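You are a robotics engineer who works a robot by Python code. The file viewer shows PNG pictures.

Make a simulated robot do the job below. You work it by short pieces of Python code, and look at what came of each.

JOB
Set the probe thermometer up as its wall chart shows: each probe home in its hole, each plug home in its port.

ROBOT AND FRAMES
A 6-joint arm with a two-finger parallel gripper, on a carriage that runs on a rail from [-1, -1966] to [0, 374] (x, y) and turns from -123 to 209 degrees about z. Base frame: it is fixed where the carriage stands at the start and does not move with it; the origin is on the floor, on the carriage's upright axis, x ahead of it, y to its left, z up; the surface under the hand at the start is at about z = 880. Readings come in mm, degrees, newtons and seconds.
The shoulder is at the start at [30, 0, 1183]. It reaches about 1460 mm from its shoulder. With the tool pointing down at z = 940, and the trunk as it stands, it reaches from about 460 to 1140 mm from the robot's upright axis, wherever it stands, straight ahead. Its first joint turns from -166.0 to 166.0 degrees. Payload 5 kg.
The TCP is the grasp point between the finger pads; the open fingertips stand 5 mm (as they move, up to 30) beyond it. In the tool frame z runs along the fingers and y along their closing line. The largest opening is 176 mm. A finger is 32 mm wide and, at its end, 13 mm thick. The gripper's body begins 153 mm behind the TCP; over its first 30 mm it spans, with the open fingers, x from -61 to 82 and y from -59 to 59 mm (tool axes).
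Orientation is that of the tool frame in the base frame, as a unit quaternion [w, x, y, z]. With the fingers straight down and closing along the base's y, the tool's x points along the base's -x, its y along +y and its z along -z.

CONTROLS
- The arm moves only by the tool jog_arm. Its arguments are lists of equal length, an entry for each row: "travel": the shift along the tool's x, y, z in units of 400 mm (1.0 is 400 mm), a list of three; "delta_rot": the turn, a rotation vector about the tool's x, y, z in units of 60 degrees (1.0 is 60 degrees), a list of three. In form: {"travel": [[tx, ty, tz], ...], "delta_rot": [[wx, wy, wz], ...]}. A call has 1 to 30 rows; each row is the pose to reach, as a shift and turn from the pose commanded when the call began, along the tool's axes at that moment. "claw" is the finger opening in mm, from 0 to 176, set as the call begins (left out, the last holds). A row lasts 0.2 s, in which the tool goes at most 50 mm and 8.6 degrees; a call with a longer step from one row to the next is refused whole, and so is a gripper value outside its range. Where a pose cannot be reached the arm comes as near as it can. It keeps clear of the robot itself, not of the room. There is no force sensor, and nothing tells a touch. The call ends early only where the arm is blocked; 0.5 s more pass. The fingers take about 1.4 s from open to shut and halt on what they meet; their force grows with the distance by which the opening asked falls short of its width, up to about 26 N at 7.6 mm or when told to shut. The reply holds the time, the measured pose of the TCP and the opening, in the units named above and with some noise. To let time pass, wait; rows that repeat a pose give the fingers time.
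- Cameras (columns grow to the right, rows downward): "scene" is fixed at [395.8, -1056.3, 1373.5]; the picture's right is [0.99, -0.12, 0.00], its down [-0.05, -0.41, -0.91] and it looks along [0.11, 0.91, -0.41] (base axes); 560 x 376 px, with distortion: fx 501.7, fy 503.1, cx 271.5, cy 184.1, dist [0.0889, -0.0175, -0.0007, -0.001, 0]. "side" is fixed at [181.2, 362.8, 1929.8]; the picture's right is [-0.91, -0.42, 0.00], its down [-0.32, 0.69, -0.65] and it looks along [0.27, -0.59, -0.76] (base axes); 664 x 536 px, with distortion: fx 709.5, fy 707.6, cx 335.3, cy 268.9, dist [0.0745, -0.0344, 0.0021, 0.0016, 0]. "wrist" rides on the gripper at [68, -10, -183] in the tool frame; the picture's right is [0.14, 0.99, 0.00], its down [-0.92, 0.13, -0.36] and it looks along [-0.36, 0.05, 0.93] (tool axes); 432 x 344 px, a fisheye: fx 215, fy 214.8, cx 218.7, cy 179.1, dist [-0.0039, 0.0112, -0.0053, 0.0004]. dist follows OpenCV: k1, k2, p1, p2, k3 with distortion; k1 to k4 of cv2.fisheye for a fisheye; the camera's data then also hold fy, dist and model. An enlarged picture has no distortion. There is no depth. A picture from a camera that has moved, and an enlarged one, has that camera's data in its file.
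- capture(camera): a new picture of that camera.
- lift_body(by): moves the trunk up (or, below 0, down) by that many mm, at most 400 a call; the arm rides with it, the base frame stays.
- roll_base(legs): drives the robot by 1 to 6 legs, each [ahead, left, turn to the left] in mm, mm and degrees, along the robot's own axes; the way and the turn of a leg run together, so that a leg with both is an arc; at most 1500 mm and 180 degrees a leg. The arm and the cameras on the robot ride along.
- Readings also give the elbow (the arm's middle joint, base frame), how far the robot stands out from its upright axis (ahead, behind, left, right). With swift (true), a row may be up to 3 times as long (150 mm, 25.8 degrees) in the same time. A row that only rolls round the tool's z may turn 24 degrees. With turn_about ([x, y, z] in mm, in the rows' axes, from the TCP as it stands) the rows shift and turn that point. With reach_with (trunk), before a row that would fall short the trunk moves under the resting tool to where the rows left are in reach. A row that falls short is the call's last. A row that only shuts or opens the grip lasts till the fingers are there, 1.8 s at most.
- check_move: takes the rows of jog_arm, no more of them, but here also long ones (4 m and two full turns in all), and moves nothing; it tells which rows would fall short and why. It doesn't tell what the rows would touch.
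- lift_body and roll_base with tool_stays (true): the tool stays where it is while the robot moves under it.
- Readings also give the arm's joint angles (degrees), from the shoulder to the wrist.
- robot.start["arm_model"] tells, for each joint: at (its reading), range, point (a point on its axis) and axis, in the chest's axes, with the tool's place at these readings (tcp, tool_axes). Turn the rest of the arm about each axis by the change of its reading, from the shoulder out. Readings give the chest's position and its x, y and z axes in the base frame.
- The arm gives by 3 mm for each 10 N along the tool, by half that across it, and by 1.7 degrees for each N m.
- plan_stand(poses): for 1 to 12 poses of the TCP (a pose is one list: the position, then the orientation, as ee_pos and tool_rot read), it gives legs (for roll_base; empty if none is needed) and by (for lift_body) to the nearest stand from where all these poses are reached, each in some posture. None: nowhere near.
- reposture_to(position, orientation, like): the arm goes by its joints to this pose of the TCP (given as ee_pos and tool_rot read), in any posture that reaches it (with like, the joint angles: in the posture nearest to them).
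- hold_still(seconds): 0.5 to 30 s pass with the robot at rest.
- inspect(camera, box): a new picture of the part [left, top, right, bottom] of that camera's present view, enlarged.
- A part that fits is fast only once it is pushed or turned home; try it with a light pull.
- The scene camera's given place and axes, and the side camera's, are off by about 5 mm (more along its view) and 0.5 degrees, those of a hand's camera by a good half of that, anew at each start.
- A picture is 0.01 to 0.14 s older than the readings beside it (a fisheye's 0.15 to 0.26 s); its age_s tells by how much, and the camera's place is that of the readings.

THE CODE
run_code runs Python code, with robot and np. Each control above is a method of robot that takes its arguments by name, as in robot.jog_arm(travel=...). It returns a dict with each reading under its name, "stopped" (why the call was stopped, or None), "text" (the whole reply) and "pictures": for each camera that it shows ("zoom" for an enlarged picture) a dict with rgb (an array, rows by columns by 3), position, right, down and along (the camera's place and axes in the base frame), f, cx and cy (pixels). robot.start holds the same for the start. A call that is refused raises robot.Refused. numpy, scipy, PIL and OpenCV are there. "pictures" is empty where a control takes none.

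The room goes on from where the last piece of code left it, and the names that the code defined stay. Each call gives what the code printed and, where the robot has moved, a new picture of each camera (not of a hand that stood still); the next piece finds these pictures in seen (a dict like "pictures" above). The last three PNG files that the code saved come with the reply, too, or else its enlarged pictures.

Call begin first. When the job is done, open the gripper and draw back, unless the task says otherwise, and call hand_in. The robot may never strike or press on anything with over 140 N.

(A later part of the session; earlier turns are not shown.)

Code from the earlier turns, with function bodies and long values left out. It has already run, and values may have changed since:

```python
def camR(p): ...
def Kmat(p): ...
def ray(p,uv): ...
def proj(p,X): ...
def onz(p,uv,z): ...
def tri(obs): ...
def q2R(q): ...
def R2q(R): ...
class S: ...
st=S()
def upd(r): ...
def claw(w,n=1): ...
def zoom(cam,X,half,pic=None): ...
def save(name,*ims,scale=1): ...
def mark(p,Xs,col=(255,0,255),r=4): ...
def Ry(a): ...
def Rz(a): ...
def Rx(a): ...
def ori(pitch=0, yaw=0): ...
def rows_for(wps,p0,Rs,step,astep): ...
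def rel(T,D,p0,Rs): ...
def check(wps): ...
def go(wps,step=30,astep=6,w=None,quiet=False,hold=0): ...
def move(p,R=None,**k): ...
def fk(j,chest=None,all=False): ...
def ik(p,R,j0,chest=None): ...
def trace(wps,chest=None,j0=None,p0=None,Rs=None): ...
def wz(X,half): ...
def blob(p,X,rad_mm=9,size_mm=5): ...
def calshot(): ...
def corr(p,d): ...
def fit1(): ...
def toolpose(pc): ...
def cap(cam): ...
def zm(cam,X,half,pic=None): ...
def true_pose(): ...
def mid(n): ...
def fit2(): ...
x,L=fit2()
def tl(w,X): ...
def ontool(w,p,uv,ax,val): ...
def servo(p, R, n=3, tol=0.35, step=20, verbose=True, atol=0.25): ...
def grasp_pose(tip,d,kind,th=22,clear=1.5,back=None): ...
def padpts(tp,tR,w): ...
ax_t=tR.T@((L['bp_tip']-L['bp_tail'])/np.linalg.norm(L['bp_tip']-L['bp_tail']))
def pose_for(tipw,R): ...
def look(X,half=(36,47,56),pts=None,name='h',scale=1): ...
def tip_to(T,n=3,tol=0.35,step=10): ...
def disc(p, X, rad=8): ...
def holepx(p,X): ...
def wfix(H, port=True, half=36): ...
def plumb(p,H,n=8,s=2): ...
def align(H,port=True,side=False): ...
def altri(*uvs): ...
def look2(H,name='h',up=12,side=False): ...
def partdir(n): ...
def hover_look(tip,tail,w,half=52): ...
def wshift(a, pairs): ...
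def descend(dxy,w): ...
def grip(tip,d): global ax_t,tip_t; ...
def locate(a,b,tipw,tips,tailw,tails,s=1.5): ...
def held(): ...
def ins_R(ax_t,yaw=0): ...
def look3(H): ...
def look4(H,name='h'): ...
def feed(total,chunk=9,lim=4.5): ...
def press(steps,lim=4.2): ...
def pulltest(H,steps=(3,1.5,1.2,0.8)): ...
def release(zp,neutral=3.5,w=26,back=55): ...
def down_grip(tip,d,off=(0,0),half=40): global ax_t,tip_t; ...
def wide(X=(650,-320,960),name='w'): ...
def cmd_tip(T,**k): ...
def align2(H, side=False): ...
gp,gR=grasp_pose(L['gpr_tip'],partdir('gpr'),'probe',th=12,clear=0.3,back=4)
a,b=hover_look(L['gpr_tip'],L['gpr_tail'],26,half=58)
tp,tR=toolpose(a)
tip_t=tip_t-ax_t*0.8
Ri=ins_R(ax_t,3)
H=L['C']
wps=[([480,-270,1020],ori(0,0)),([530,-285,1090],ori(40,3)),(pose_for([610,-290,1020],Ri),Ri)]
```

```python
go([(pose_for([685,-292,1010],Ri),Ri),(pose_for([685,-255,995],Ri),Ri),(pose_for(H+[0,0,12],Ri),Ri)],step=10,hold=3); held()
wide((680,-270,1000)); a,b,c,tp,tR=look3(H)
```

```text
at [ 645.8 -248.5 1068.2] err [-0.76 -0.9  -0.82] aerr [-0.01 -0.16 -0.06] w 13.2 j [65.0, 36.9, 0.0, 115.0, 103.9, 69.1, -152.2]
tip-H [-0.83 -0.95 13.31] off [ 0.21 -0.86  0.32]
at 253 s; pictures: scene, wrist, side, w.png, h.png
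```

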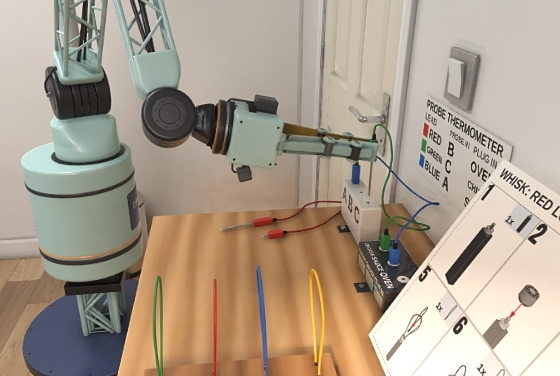

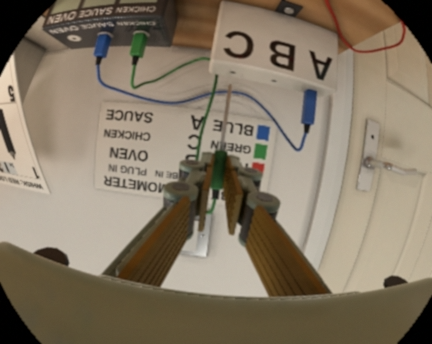

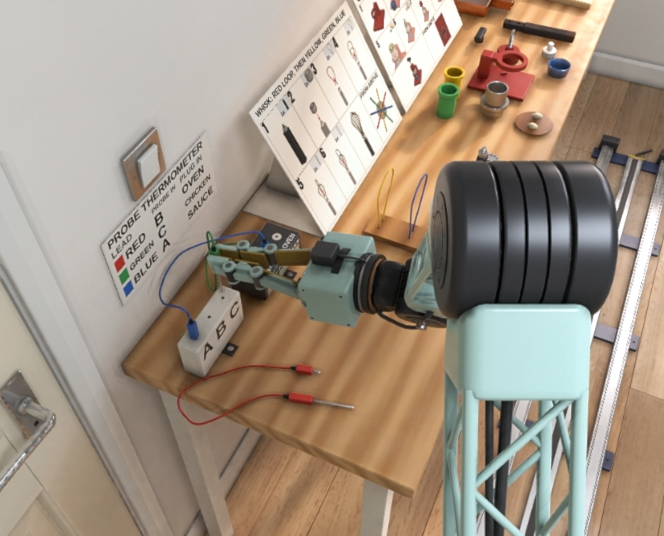

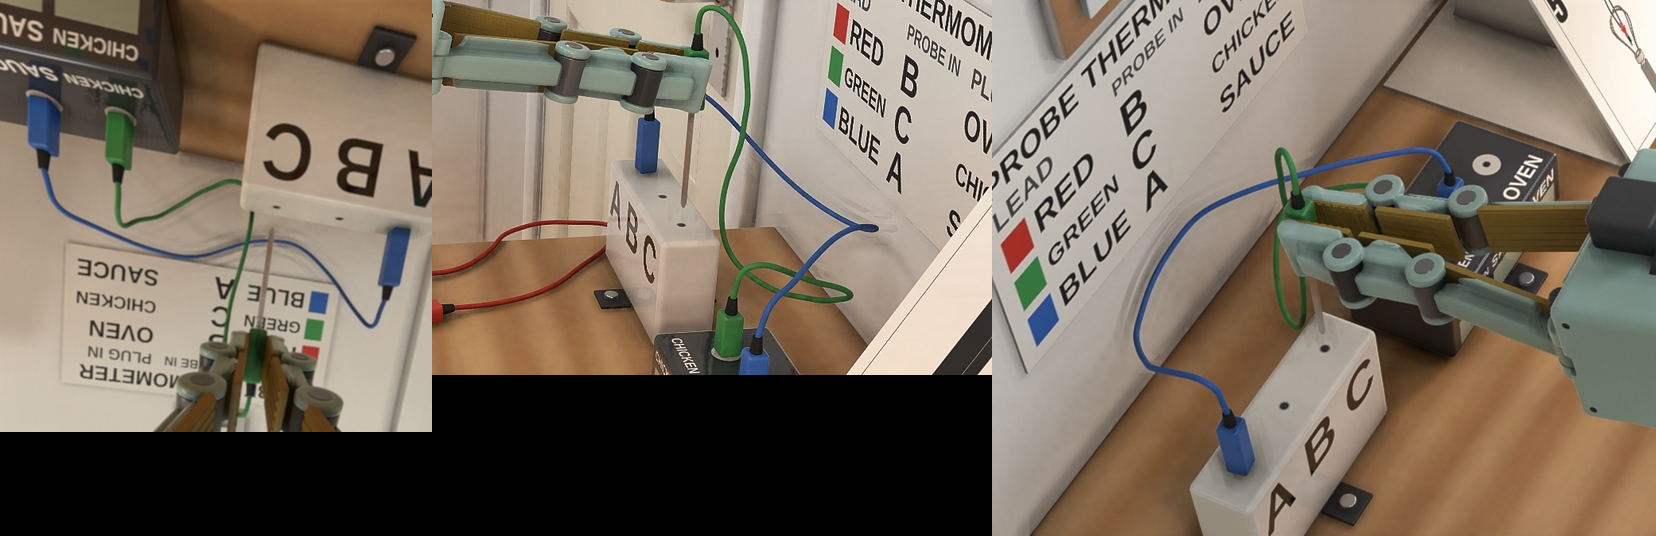

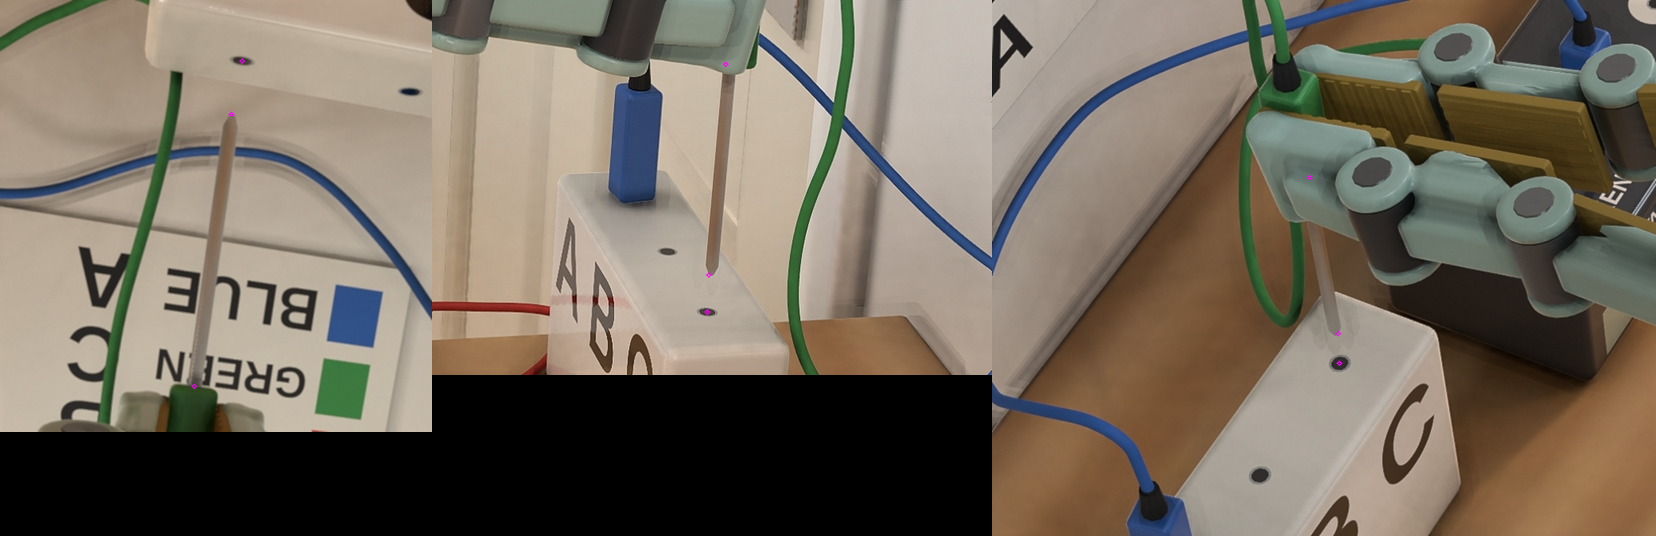

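```python
move(st.p+[0,0.9,-10.5],step=4,hold=3,quiet=True); align2(H)
```

```text
tip-H by readings [-0.21 -0.42  1.92] [ 1.53 -1.05  0.62] axis [ 0. -0. -1.] w 13.2
at 254 s; pictures: scene, wrist, side, al.png
```

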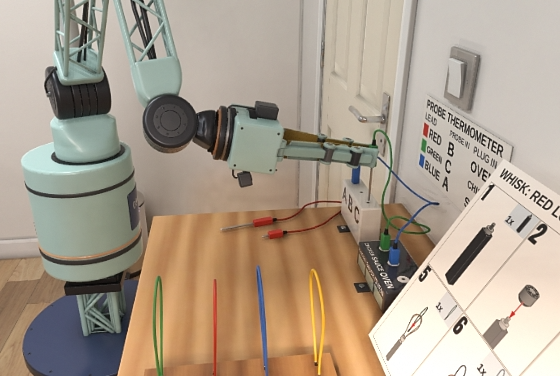

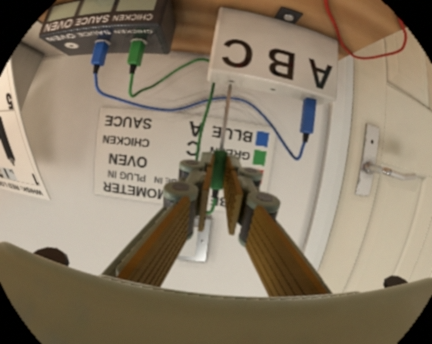

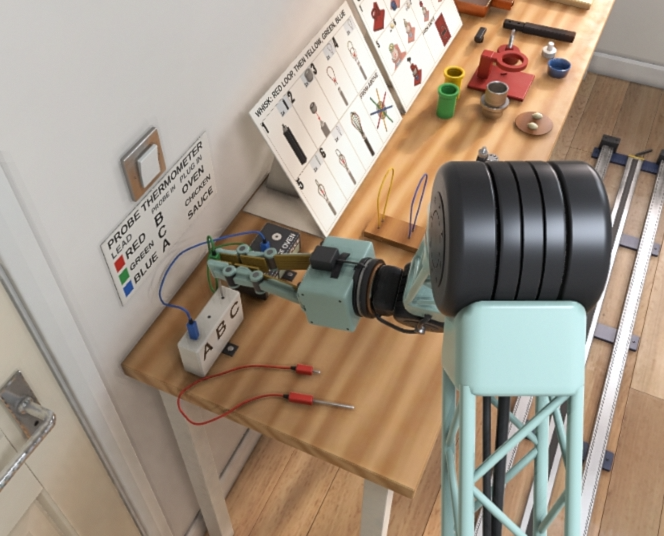

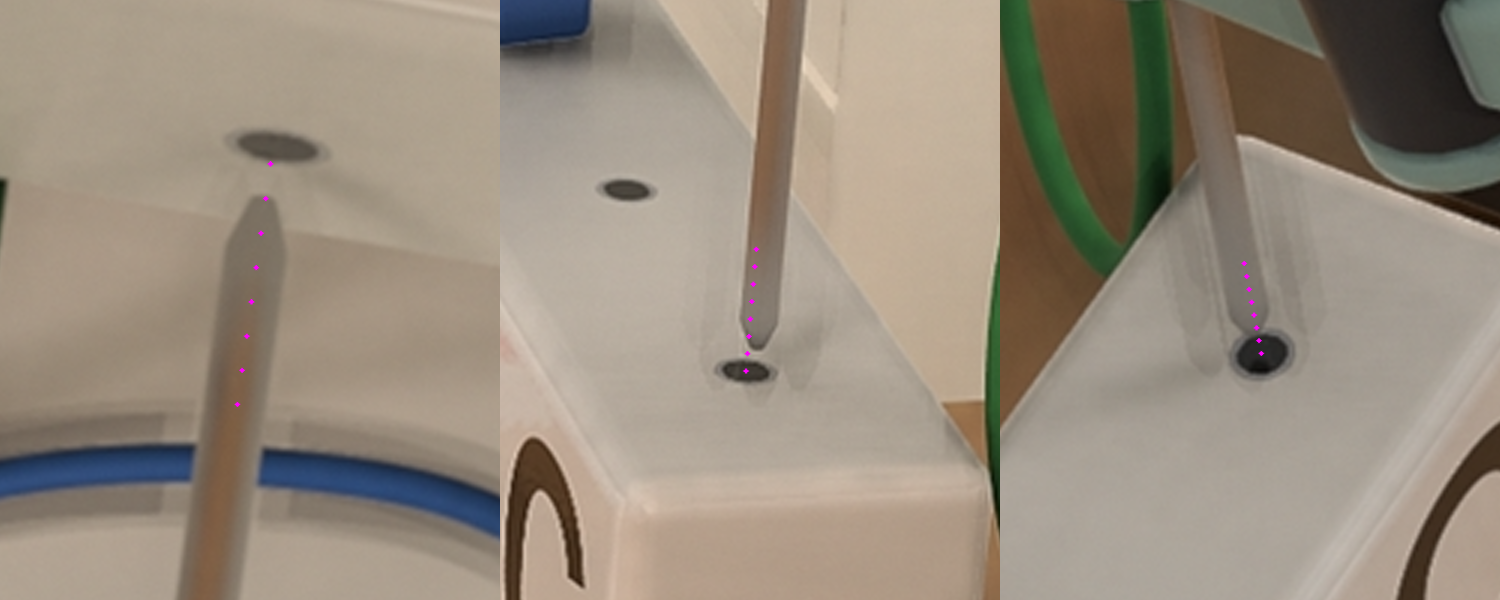

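```python
move(st.p+[-0.9,0.5,0],hold=2,quiet=True); move(st.p+[0,0,-12],step=2,hold=2); look4(H)
```

```text
at [ 646.1 -245.5 1047. ] err [0.44 0.7  0.48] aerr [-0.35 -0.17 -0.19] w 13.2 j [64.9, 38.5, 0.0, 115.8, 105.1, 69.6, -155.1]
face-H [-1.5  -0.15 60.33] true-cmd [-0.64 -1.31  0.82] read-cmd [0.44 0.7  0.48] axis [ 0.   -0.01 -1.  ] w 13.2
at 257 s; pictures: scene, wrist, side, h.png
```

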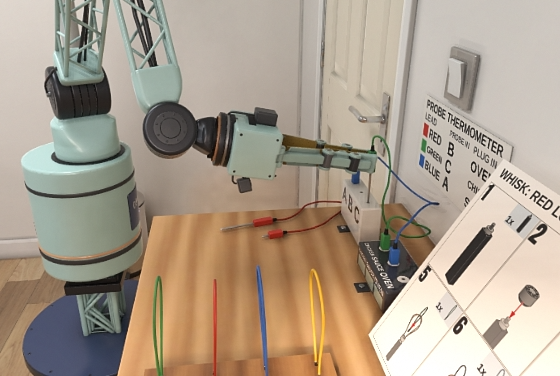

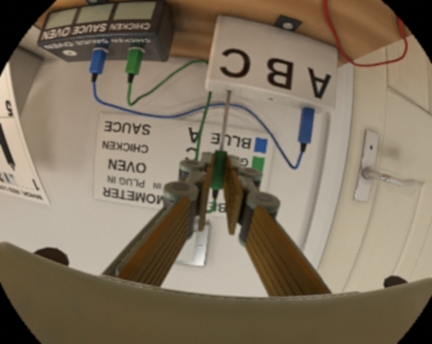

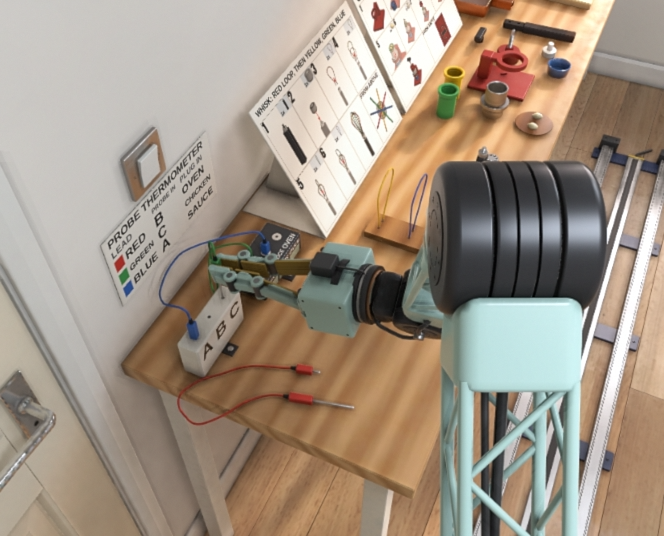

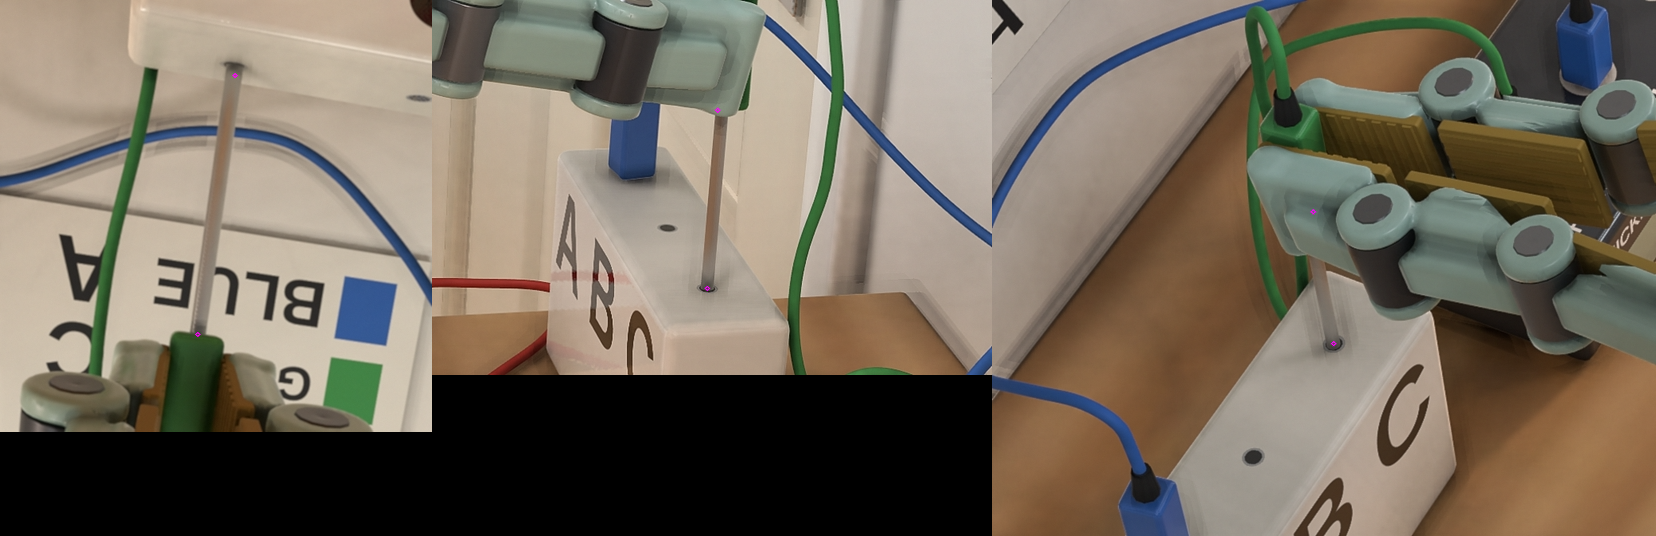

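```python
feed(54); press([3,2,2,1.5,1.5,1.2,1.0,1.0],lim=4.8); look4(H)
```

```text
9 give [-0.29 -2.22 -0.21] tilt [-0.03 -0.16 -0.08]
18 give [-0.49 -1.06  0.14] tilt [ 0.08 -0.08  0.03]
27 give [-0.75 -0.28  0.73] tilt [-0.26 -0.32 -0.27]
36 give [-1.09 -0.51  1.93] tilt [-0.42 -0.42 -0.16]
45 give [-0.66 -0.21  2.66] tilt [-0.34 -0.58 -0.27]
54 give [-0.72 -0.64  1.46] tilt [-0.19 -0.27 -0.03]
cmd z 989.5 z 990.0 give [-0.52 -0.46  0.47] w 13.1
cmd z 987.5 z 989.0 give [-0.53 -1.01  1.45] w 13.1
cmd z 985.5 z 987.0 give [-0.7  -1.42  1.48] w 13.1
cmd z 984.0 z 985.4 give [-0.93 -1.4   1.4 ] w 13.1
cmd z 982.5 z 985.4 give [-1.04 -1.3   2.86] w 13.1
cmd z 981.3 z 984.6 give [-1.26 -0.72  3.3 ] w 13.1
cmd z 980.3 z 984.6 give [-1.27 -0.8   4.31] w 13.1
cmd z 979.3 z 985.2 give [-0.23 -1.12  5.87] w 12.8
face-H [-0.46  0.41 -1.24] true-cmd [ 0.1  -0.95  6.17] read-cmd [-0.56 -1.3   5.58] axis [ 0.01 -0.   -1.  ] w 12.8
at 269 s; pictures: scene, wrist, side, h.png
```

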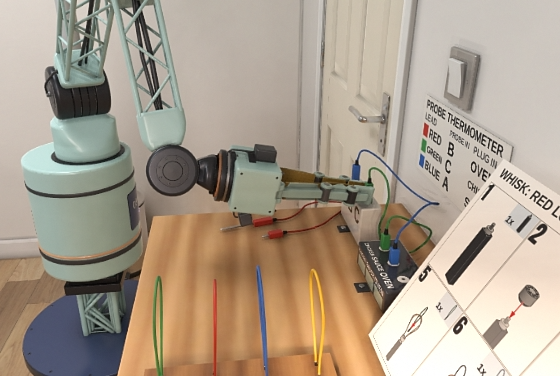

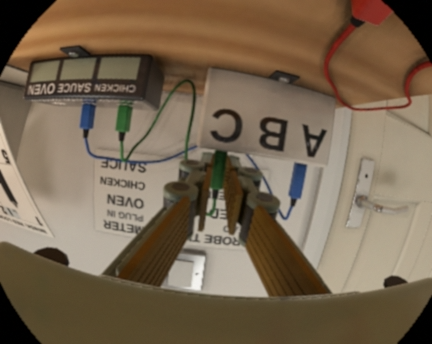

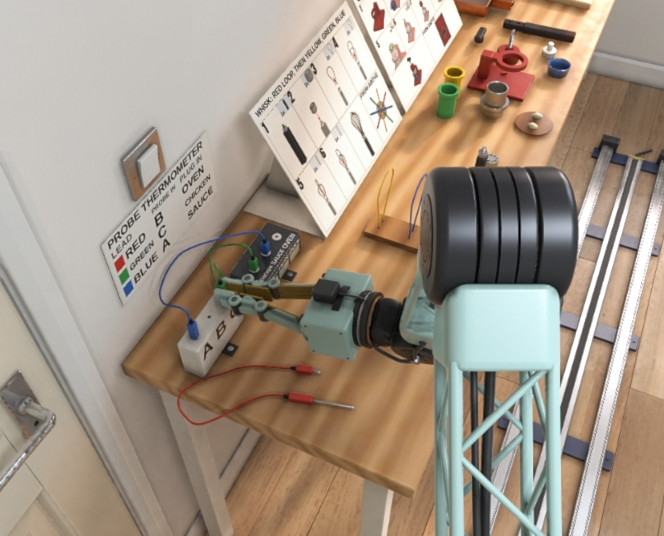

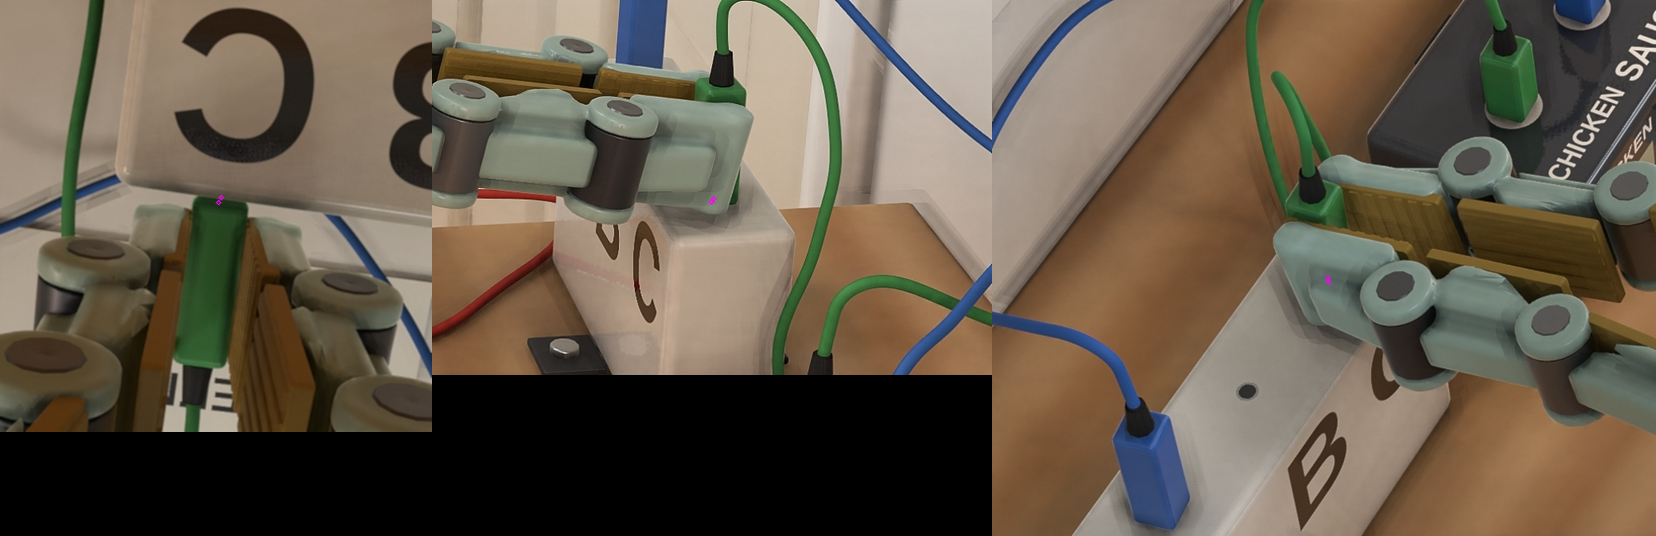

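```python
zp=pulltest(H,steps=(4,1.6,1.0)); release(zp+1,neutral=4.2,w=24); _=look2(H,side=True,up=20,name='rel')
```

```text
4.0 z 985.0 give [-0.59 -0.81  1.71]
5.6 z 985.0 give [ 0.39 -0.4   0.12]
6.6 z 985.7 give [ 0.72 -0.65 -0.19]
at [ 591.2 -249.4 1000.1] err [-0.77 -0.39 -1.03] aerr [-0.09 -0.33 -0.14] w 23.7 j [69.2, 41.5, 0.0, 118.7, 102.9, 72.7, -160.4]
tip-H [-54.42  -1.58 -55.93] true-cmd [-0.22  0.32 -0.12] read-cmd [-0.77 -0.39 -1.03] axis [ 0. -0. -1.] w 23.7
at 276 s; pictures: scene, wrist, side, pull.png, rel.png
```

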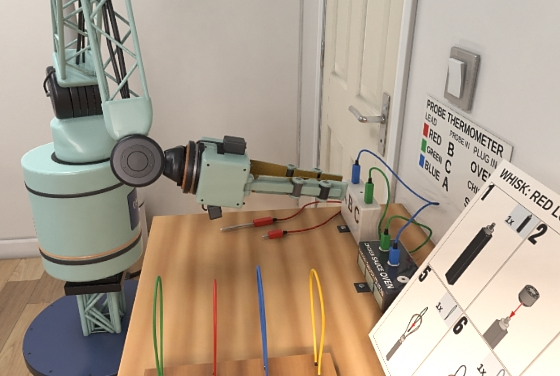

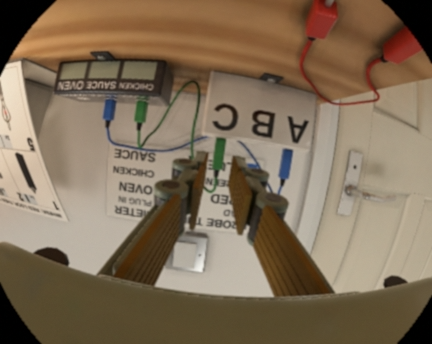

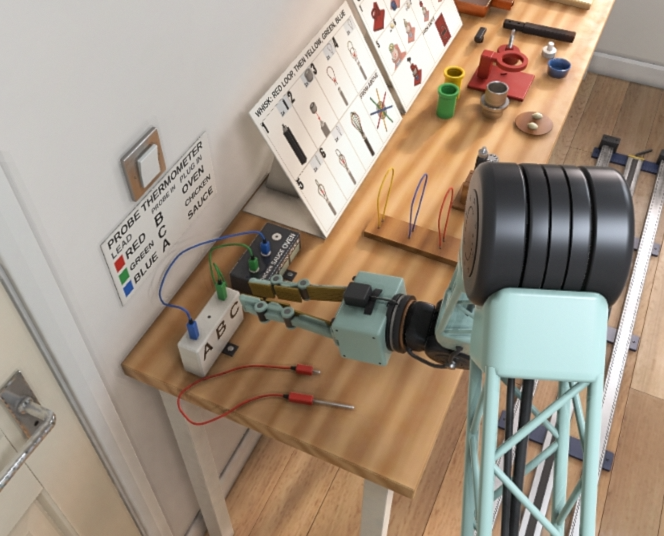

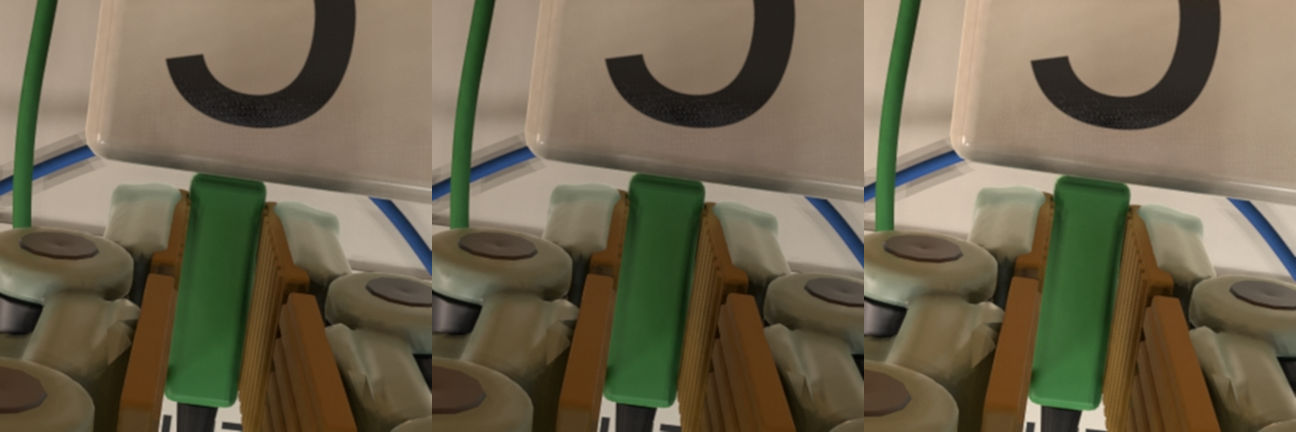

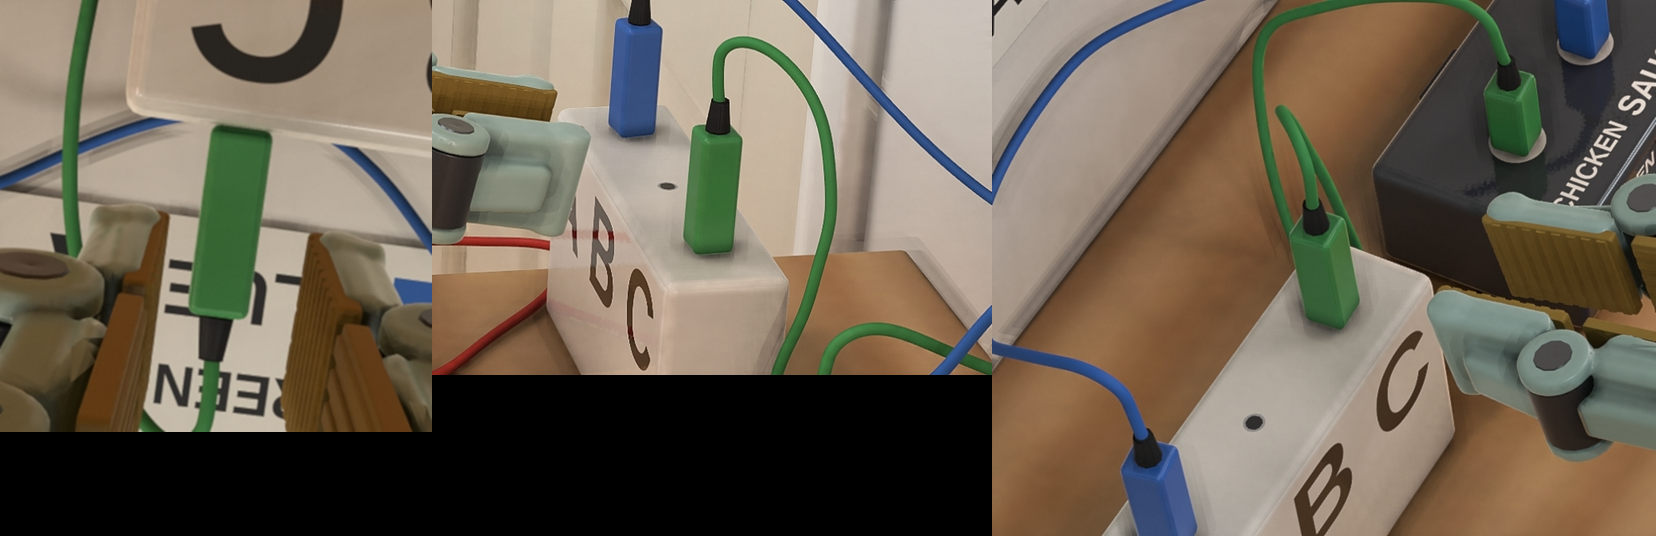

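```python
gp,gR=grasp_pose(L['rp_tip'],partdir('rp'),'plug',th=18,clear=0.2,back=3)
wps=[([545,-250,1060],ori(58,4)),([500,-225,1030],ori(10,10)),(gp+[-10,0,80],gR),(gp+[0,0,25],gR)]
check(wps); go(wps,w=28,step=20,astep=5,hold=2)
a,b=hover_look(L['rp_tip'],L['rp_tail'],28,half=40); tp,tR=toolpose(a); print(tp-gp,st.mp-gp)
```

```text
every row is in reach
at [ 512.9 -212.   935.3] err [ 0.43  0.17 -1.69] aerr [0.32 0.02 0.15] w 28.0 j [43.1, 36.3, 0.0, 96.1, -17.6, 58.9, -46.9]
[ 1.34  0.05 23.54] [ 0.43  0.17 23.31]
at 282 s; pictures: scene, wrist, side, h.png
```

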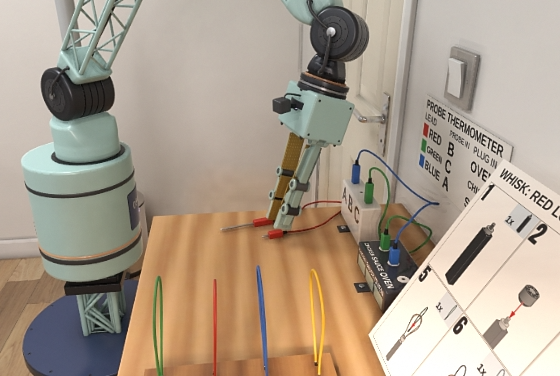

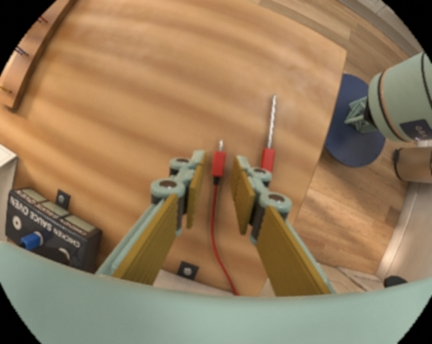

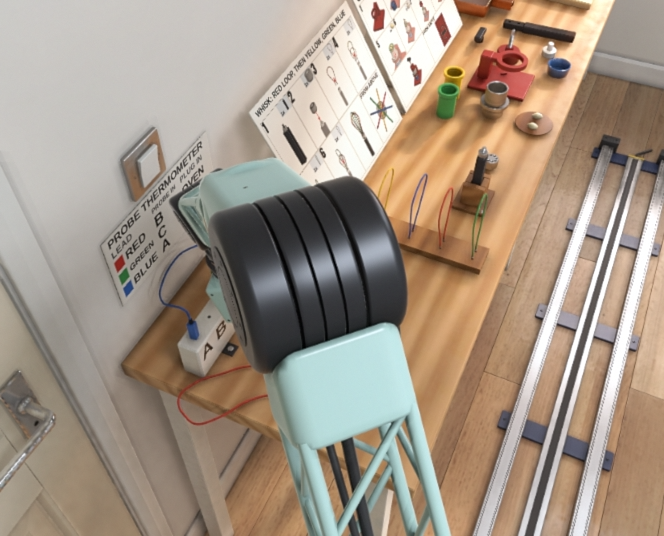

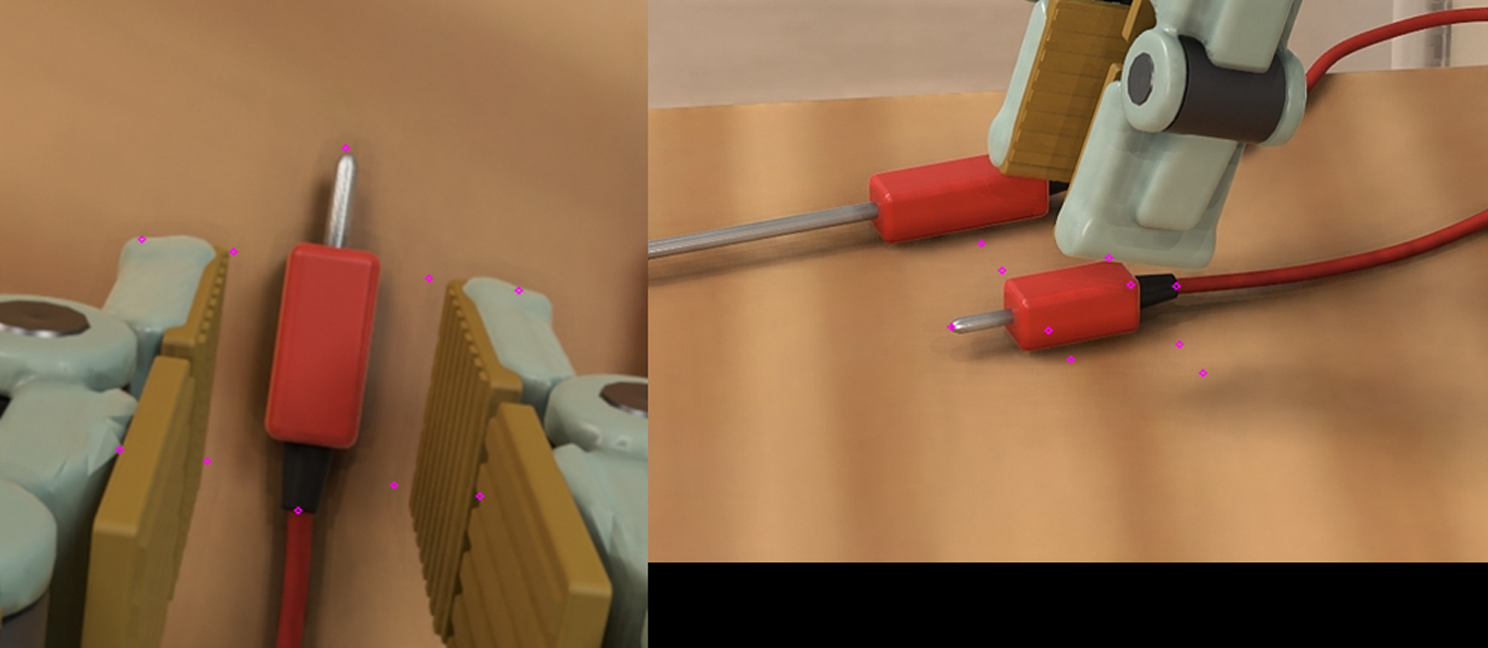

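```python
down_grip(L['rp_tip'],partdir('rp')*[1,1,0],off=(-0.3,0))
```

```text
true-gp [-0.   -0.96  5.46] read-gp [ 0.33 -1.13  4.81]
true-gp [1.17 1.46 0.97] read-gp [ 0.73 -1.23  2.11]
17 17.4
11 13.4
4 13.4
true-gp [1.08 1.46 0.97]
w 13.4 [33.17  1.4  36.24] [0.95 0.   0.31]
w 13.4
w 12.9
at 288 s; pictures: scene, wrist, side, g.png
```

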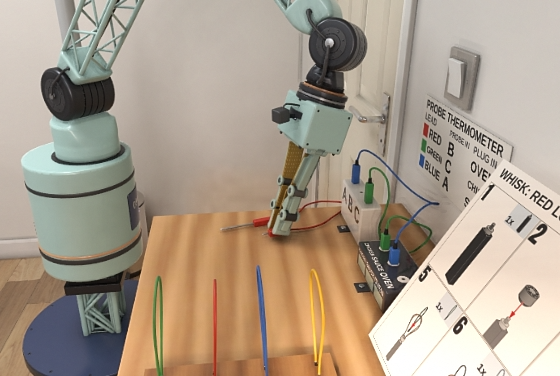

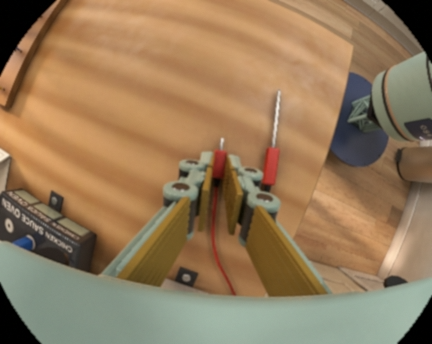

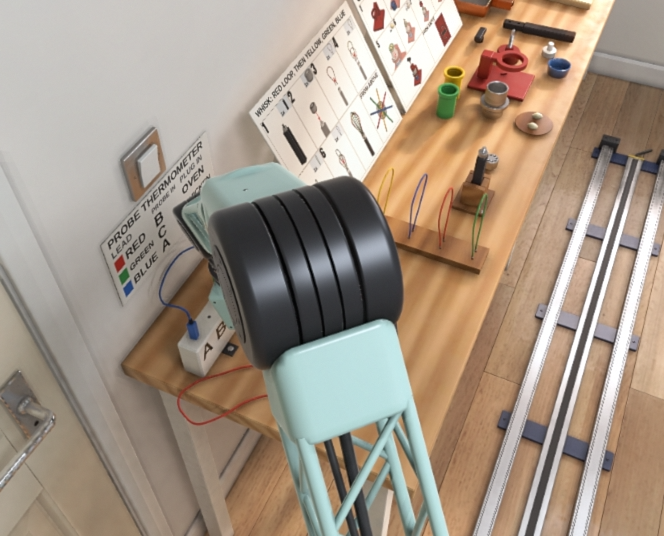

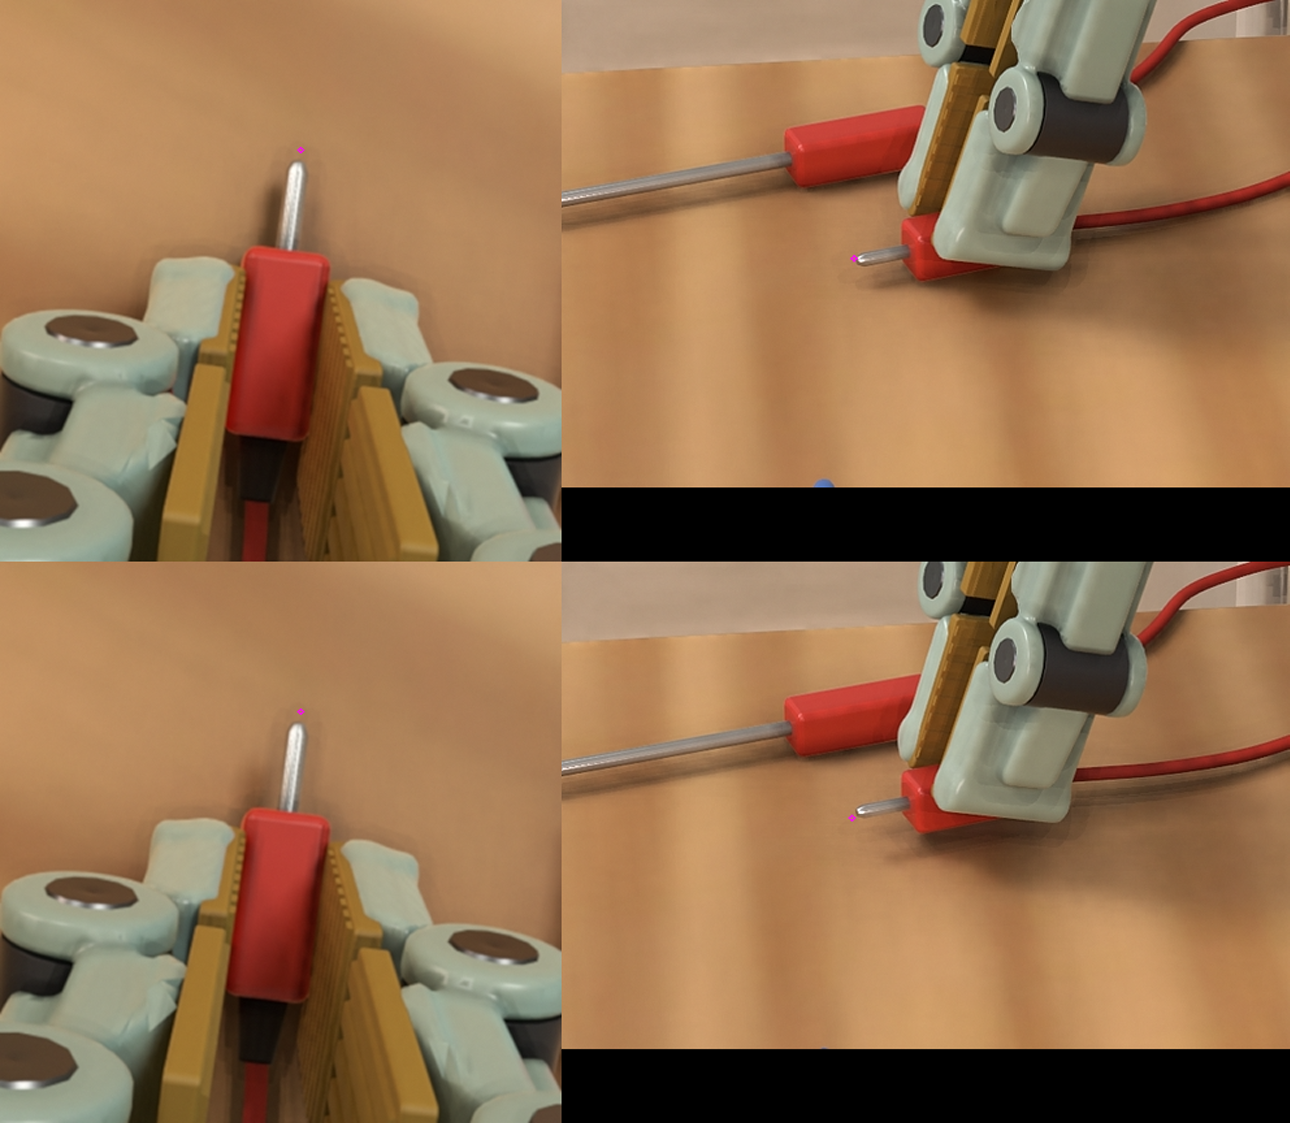

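```python
tip_t=tip_t-ax_t*1.7+[0,-0.3,0]
go([(st.p+[0,0,12],st.R)],step=4,hold=2,quiet=True); held()
go([(st.p+[-3,-3,25],st.R)],step=10,quiet=True); held()
Ri=ins_R(ax_t,-8); H=L['OV']
wps=[([505,-270,985],ori(0,0)),([525,-340,1000],ori(30,-8))]
check(wps+[(pose_for(H+[-70,10,50],ori(60,-8)),ori(60,-8)),(pose_for(H+[0,0,30],Ri),Ri),(pose_for(H+[0,0,-21],Ri),Ri)])
go(wps,step=12,astep=4,hold=2); held()
```

```text
every row is in reach
at [ 525.5 -342.1 1000.4] err [ 0.5 -2.1  0.4] aerr [ 0.06  0.03 -0.17] w 12.9 j [63.9, 31.1, 0.0, 101.3, 42.6, 37.7, -87.8]
at 294 s; pictures: scene, wrist, side
```

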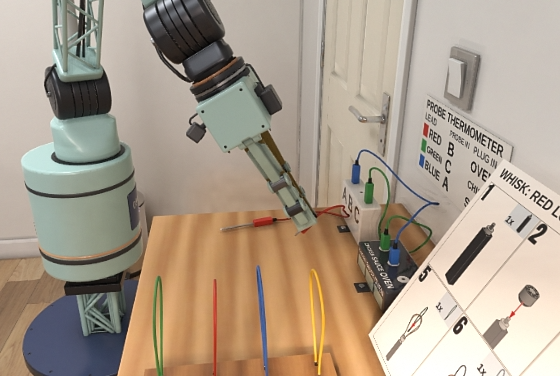

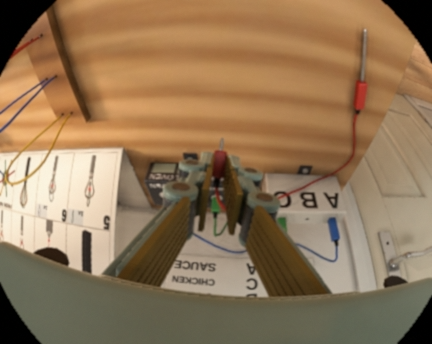

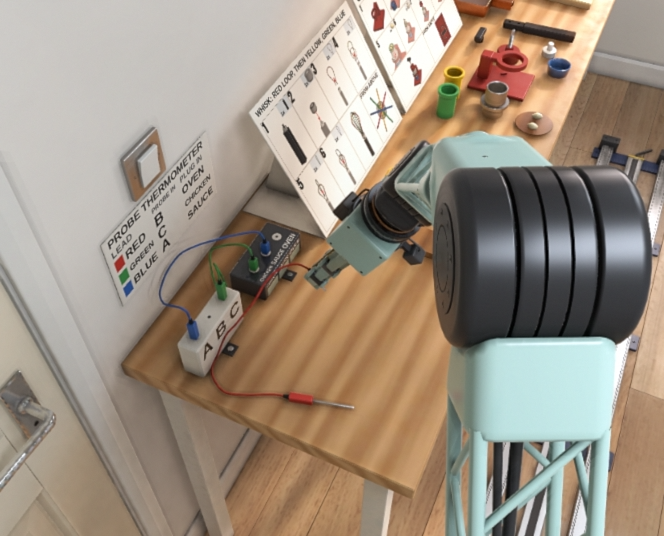

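```python
go([(pose_for(H+[-75,8,45],ori(60,-8)),ori(60,-8)),(pose_for(H+[-45,0,30],Ri),Ri)],step=10,astep=4,hold=2); held()
go([(pose_for(H+[0,0,15],Ri),Ri)],step=7,hold=3); held(); wide((640,-380,950))
```

```text
at [ 597.  -436.8  997.5] err [-1.63 -0.06 -0.49] aerr [ 0.07 -0.37  0.26] w 12.9 j [71.4, 45.4, 0.0, 100.9, 102.3, 60.9, -145.2]
at [ 643.3 -439.1  981.1] err [-0.33 -2.36 -1.89] aerr [ 0.19 -0.31 -0.07] w 12.9 j [68.3, 47.3, 0.0, 98.7, 105.1, 59.0, -145.3]
at 299 s; pictures: scene, wrist, side, w.png
```

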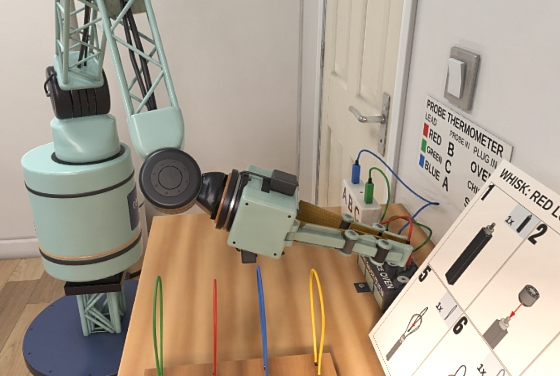

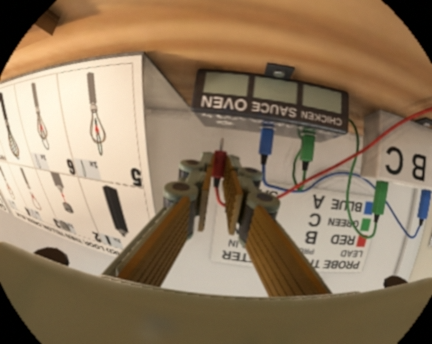

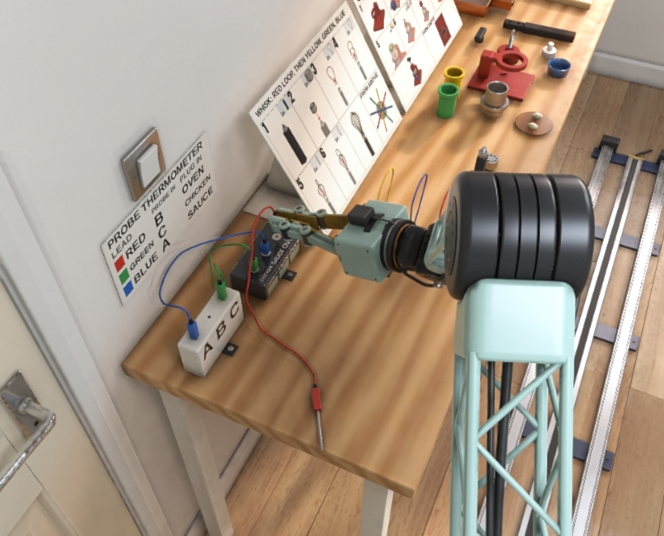

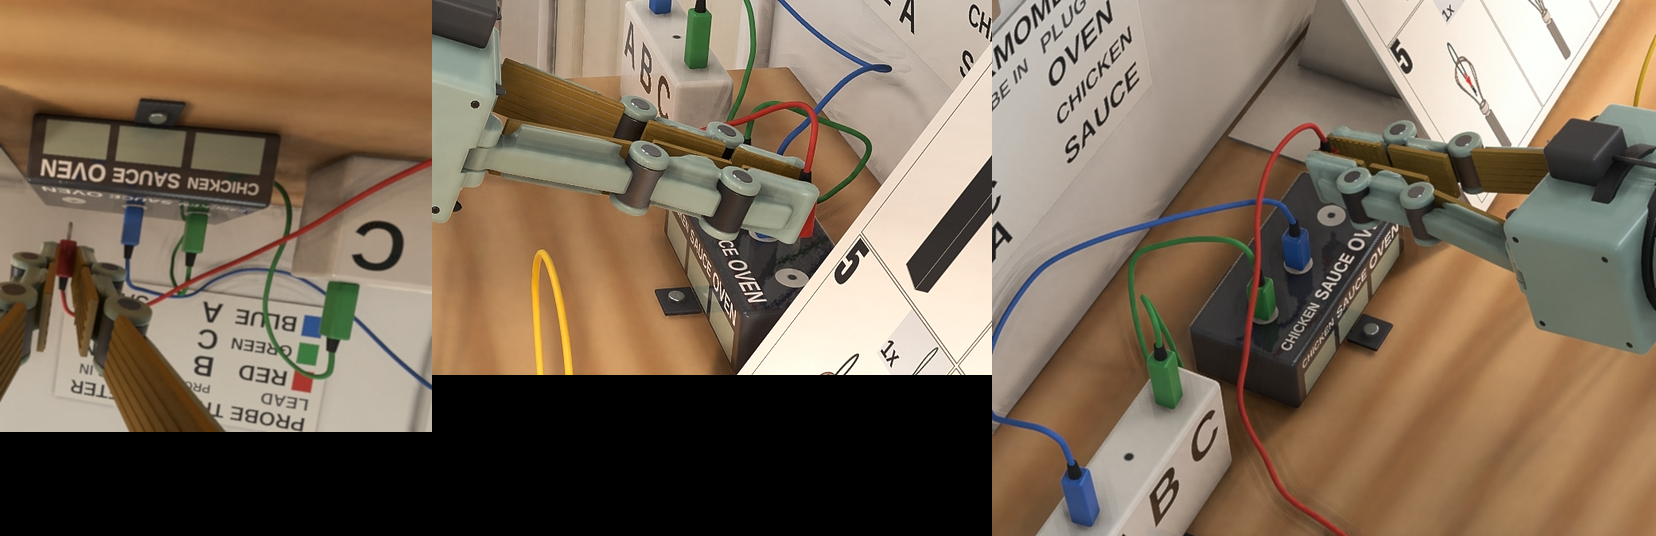

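```python
move(st.p+[0,1,-12],step=4,hold=3,quiet=True); held(); align2(H)
```

```text
tip-H by readings [1.35 0.35 2.79] [-1.05  0.57  3.31] axis [ 0.  0. -1.] w 12.9
at 301 s; pictures: scene, wrist, side, al.png
```

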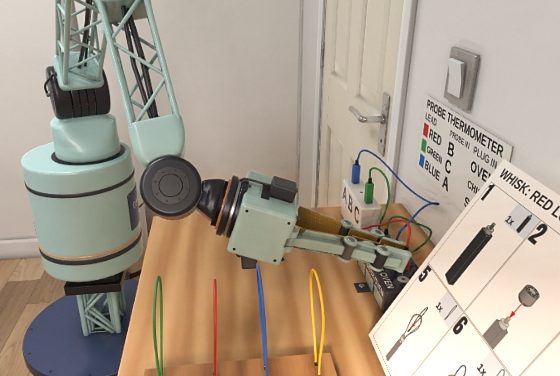

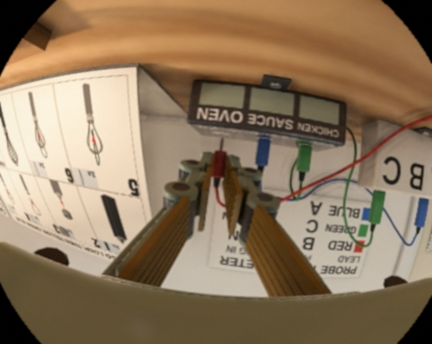

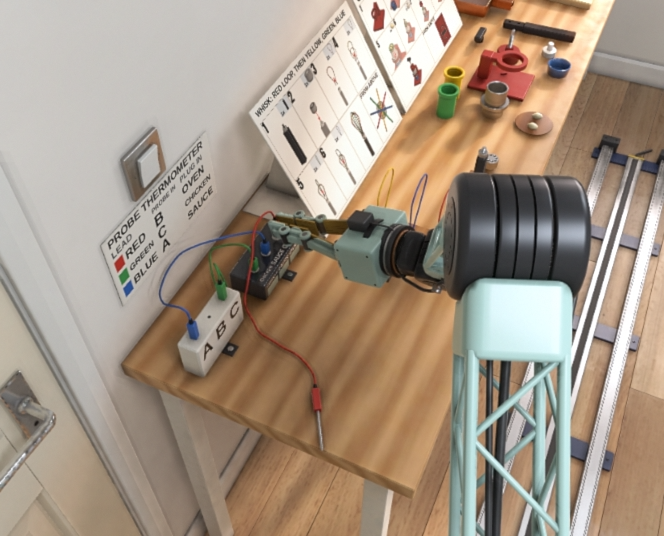

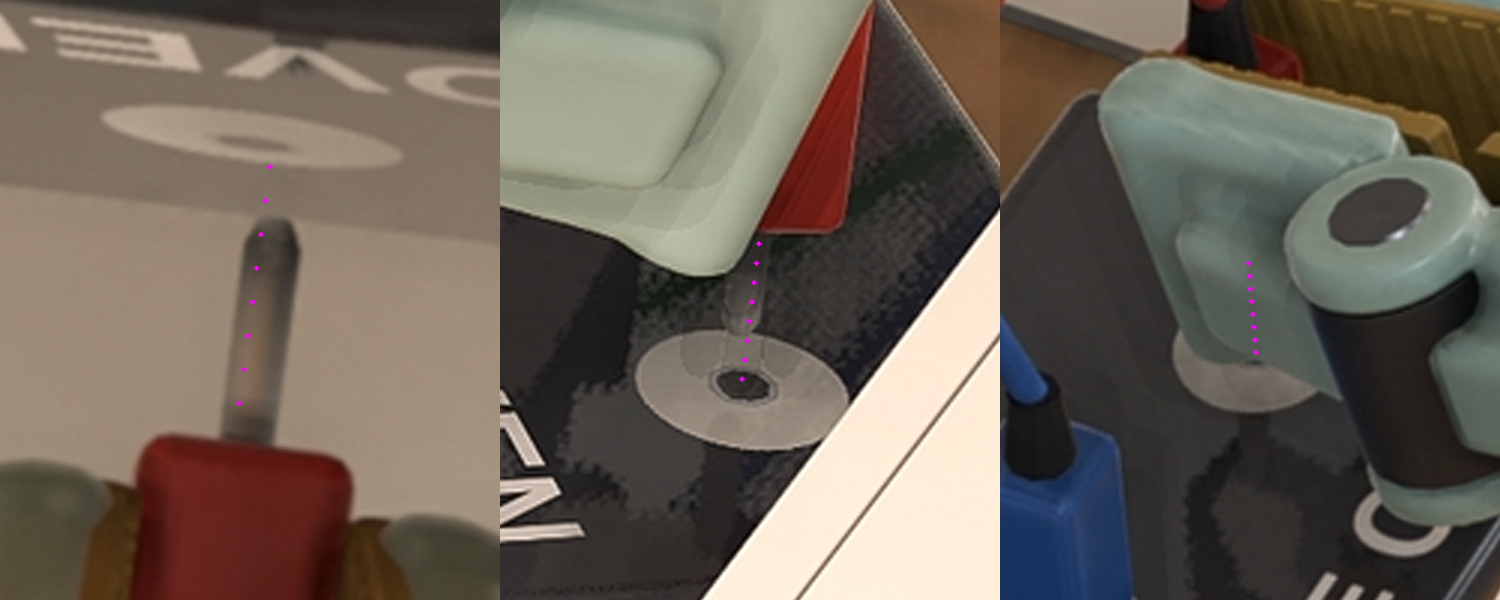

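```python
move(st.p+[0,-1.9,-2.3],step=2,hold=3,quiet=True); held(); align2(H)
```

```text
tip-H by readings [-0.53 -2.13  0.29] [-1.26 -1.49  0.45] axis [ 0.  0. -1.] w 12.9
at 302 s; pictures: scene, wrist, side, al.png
```

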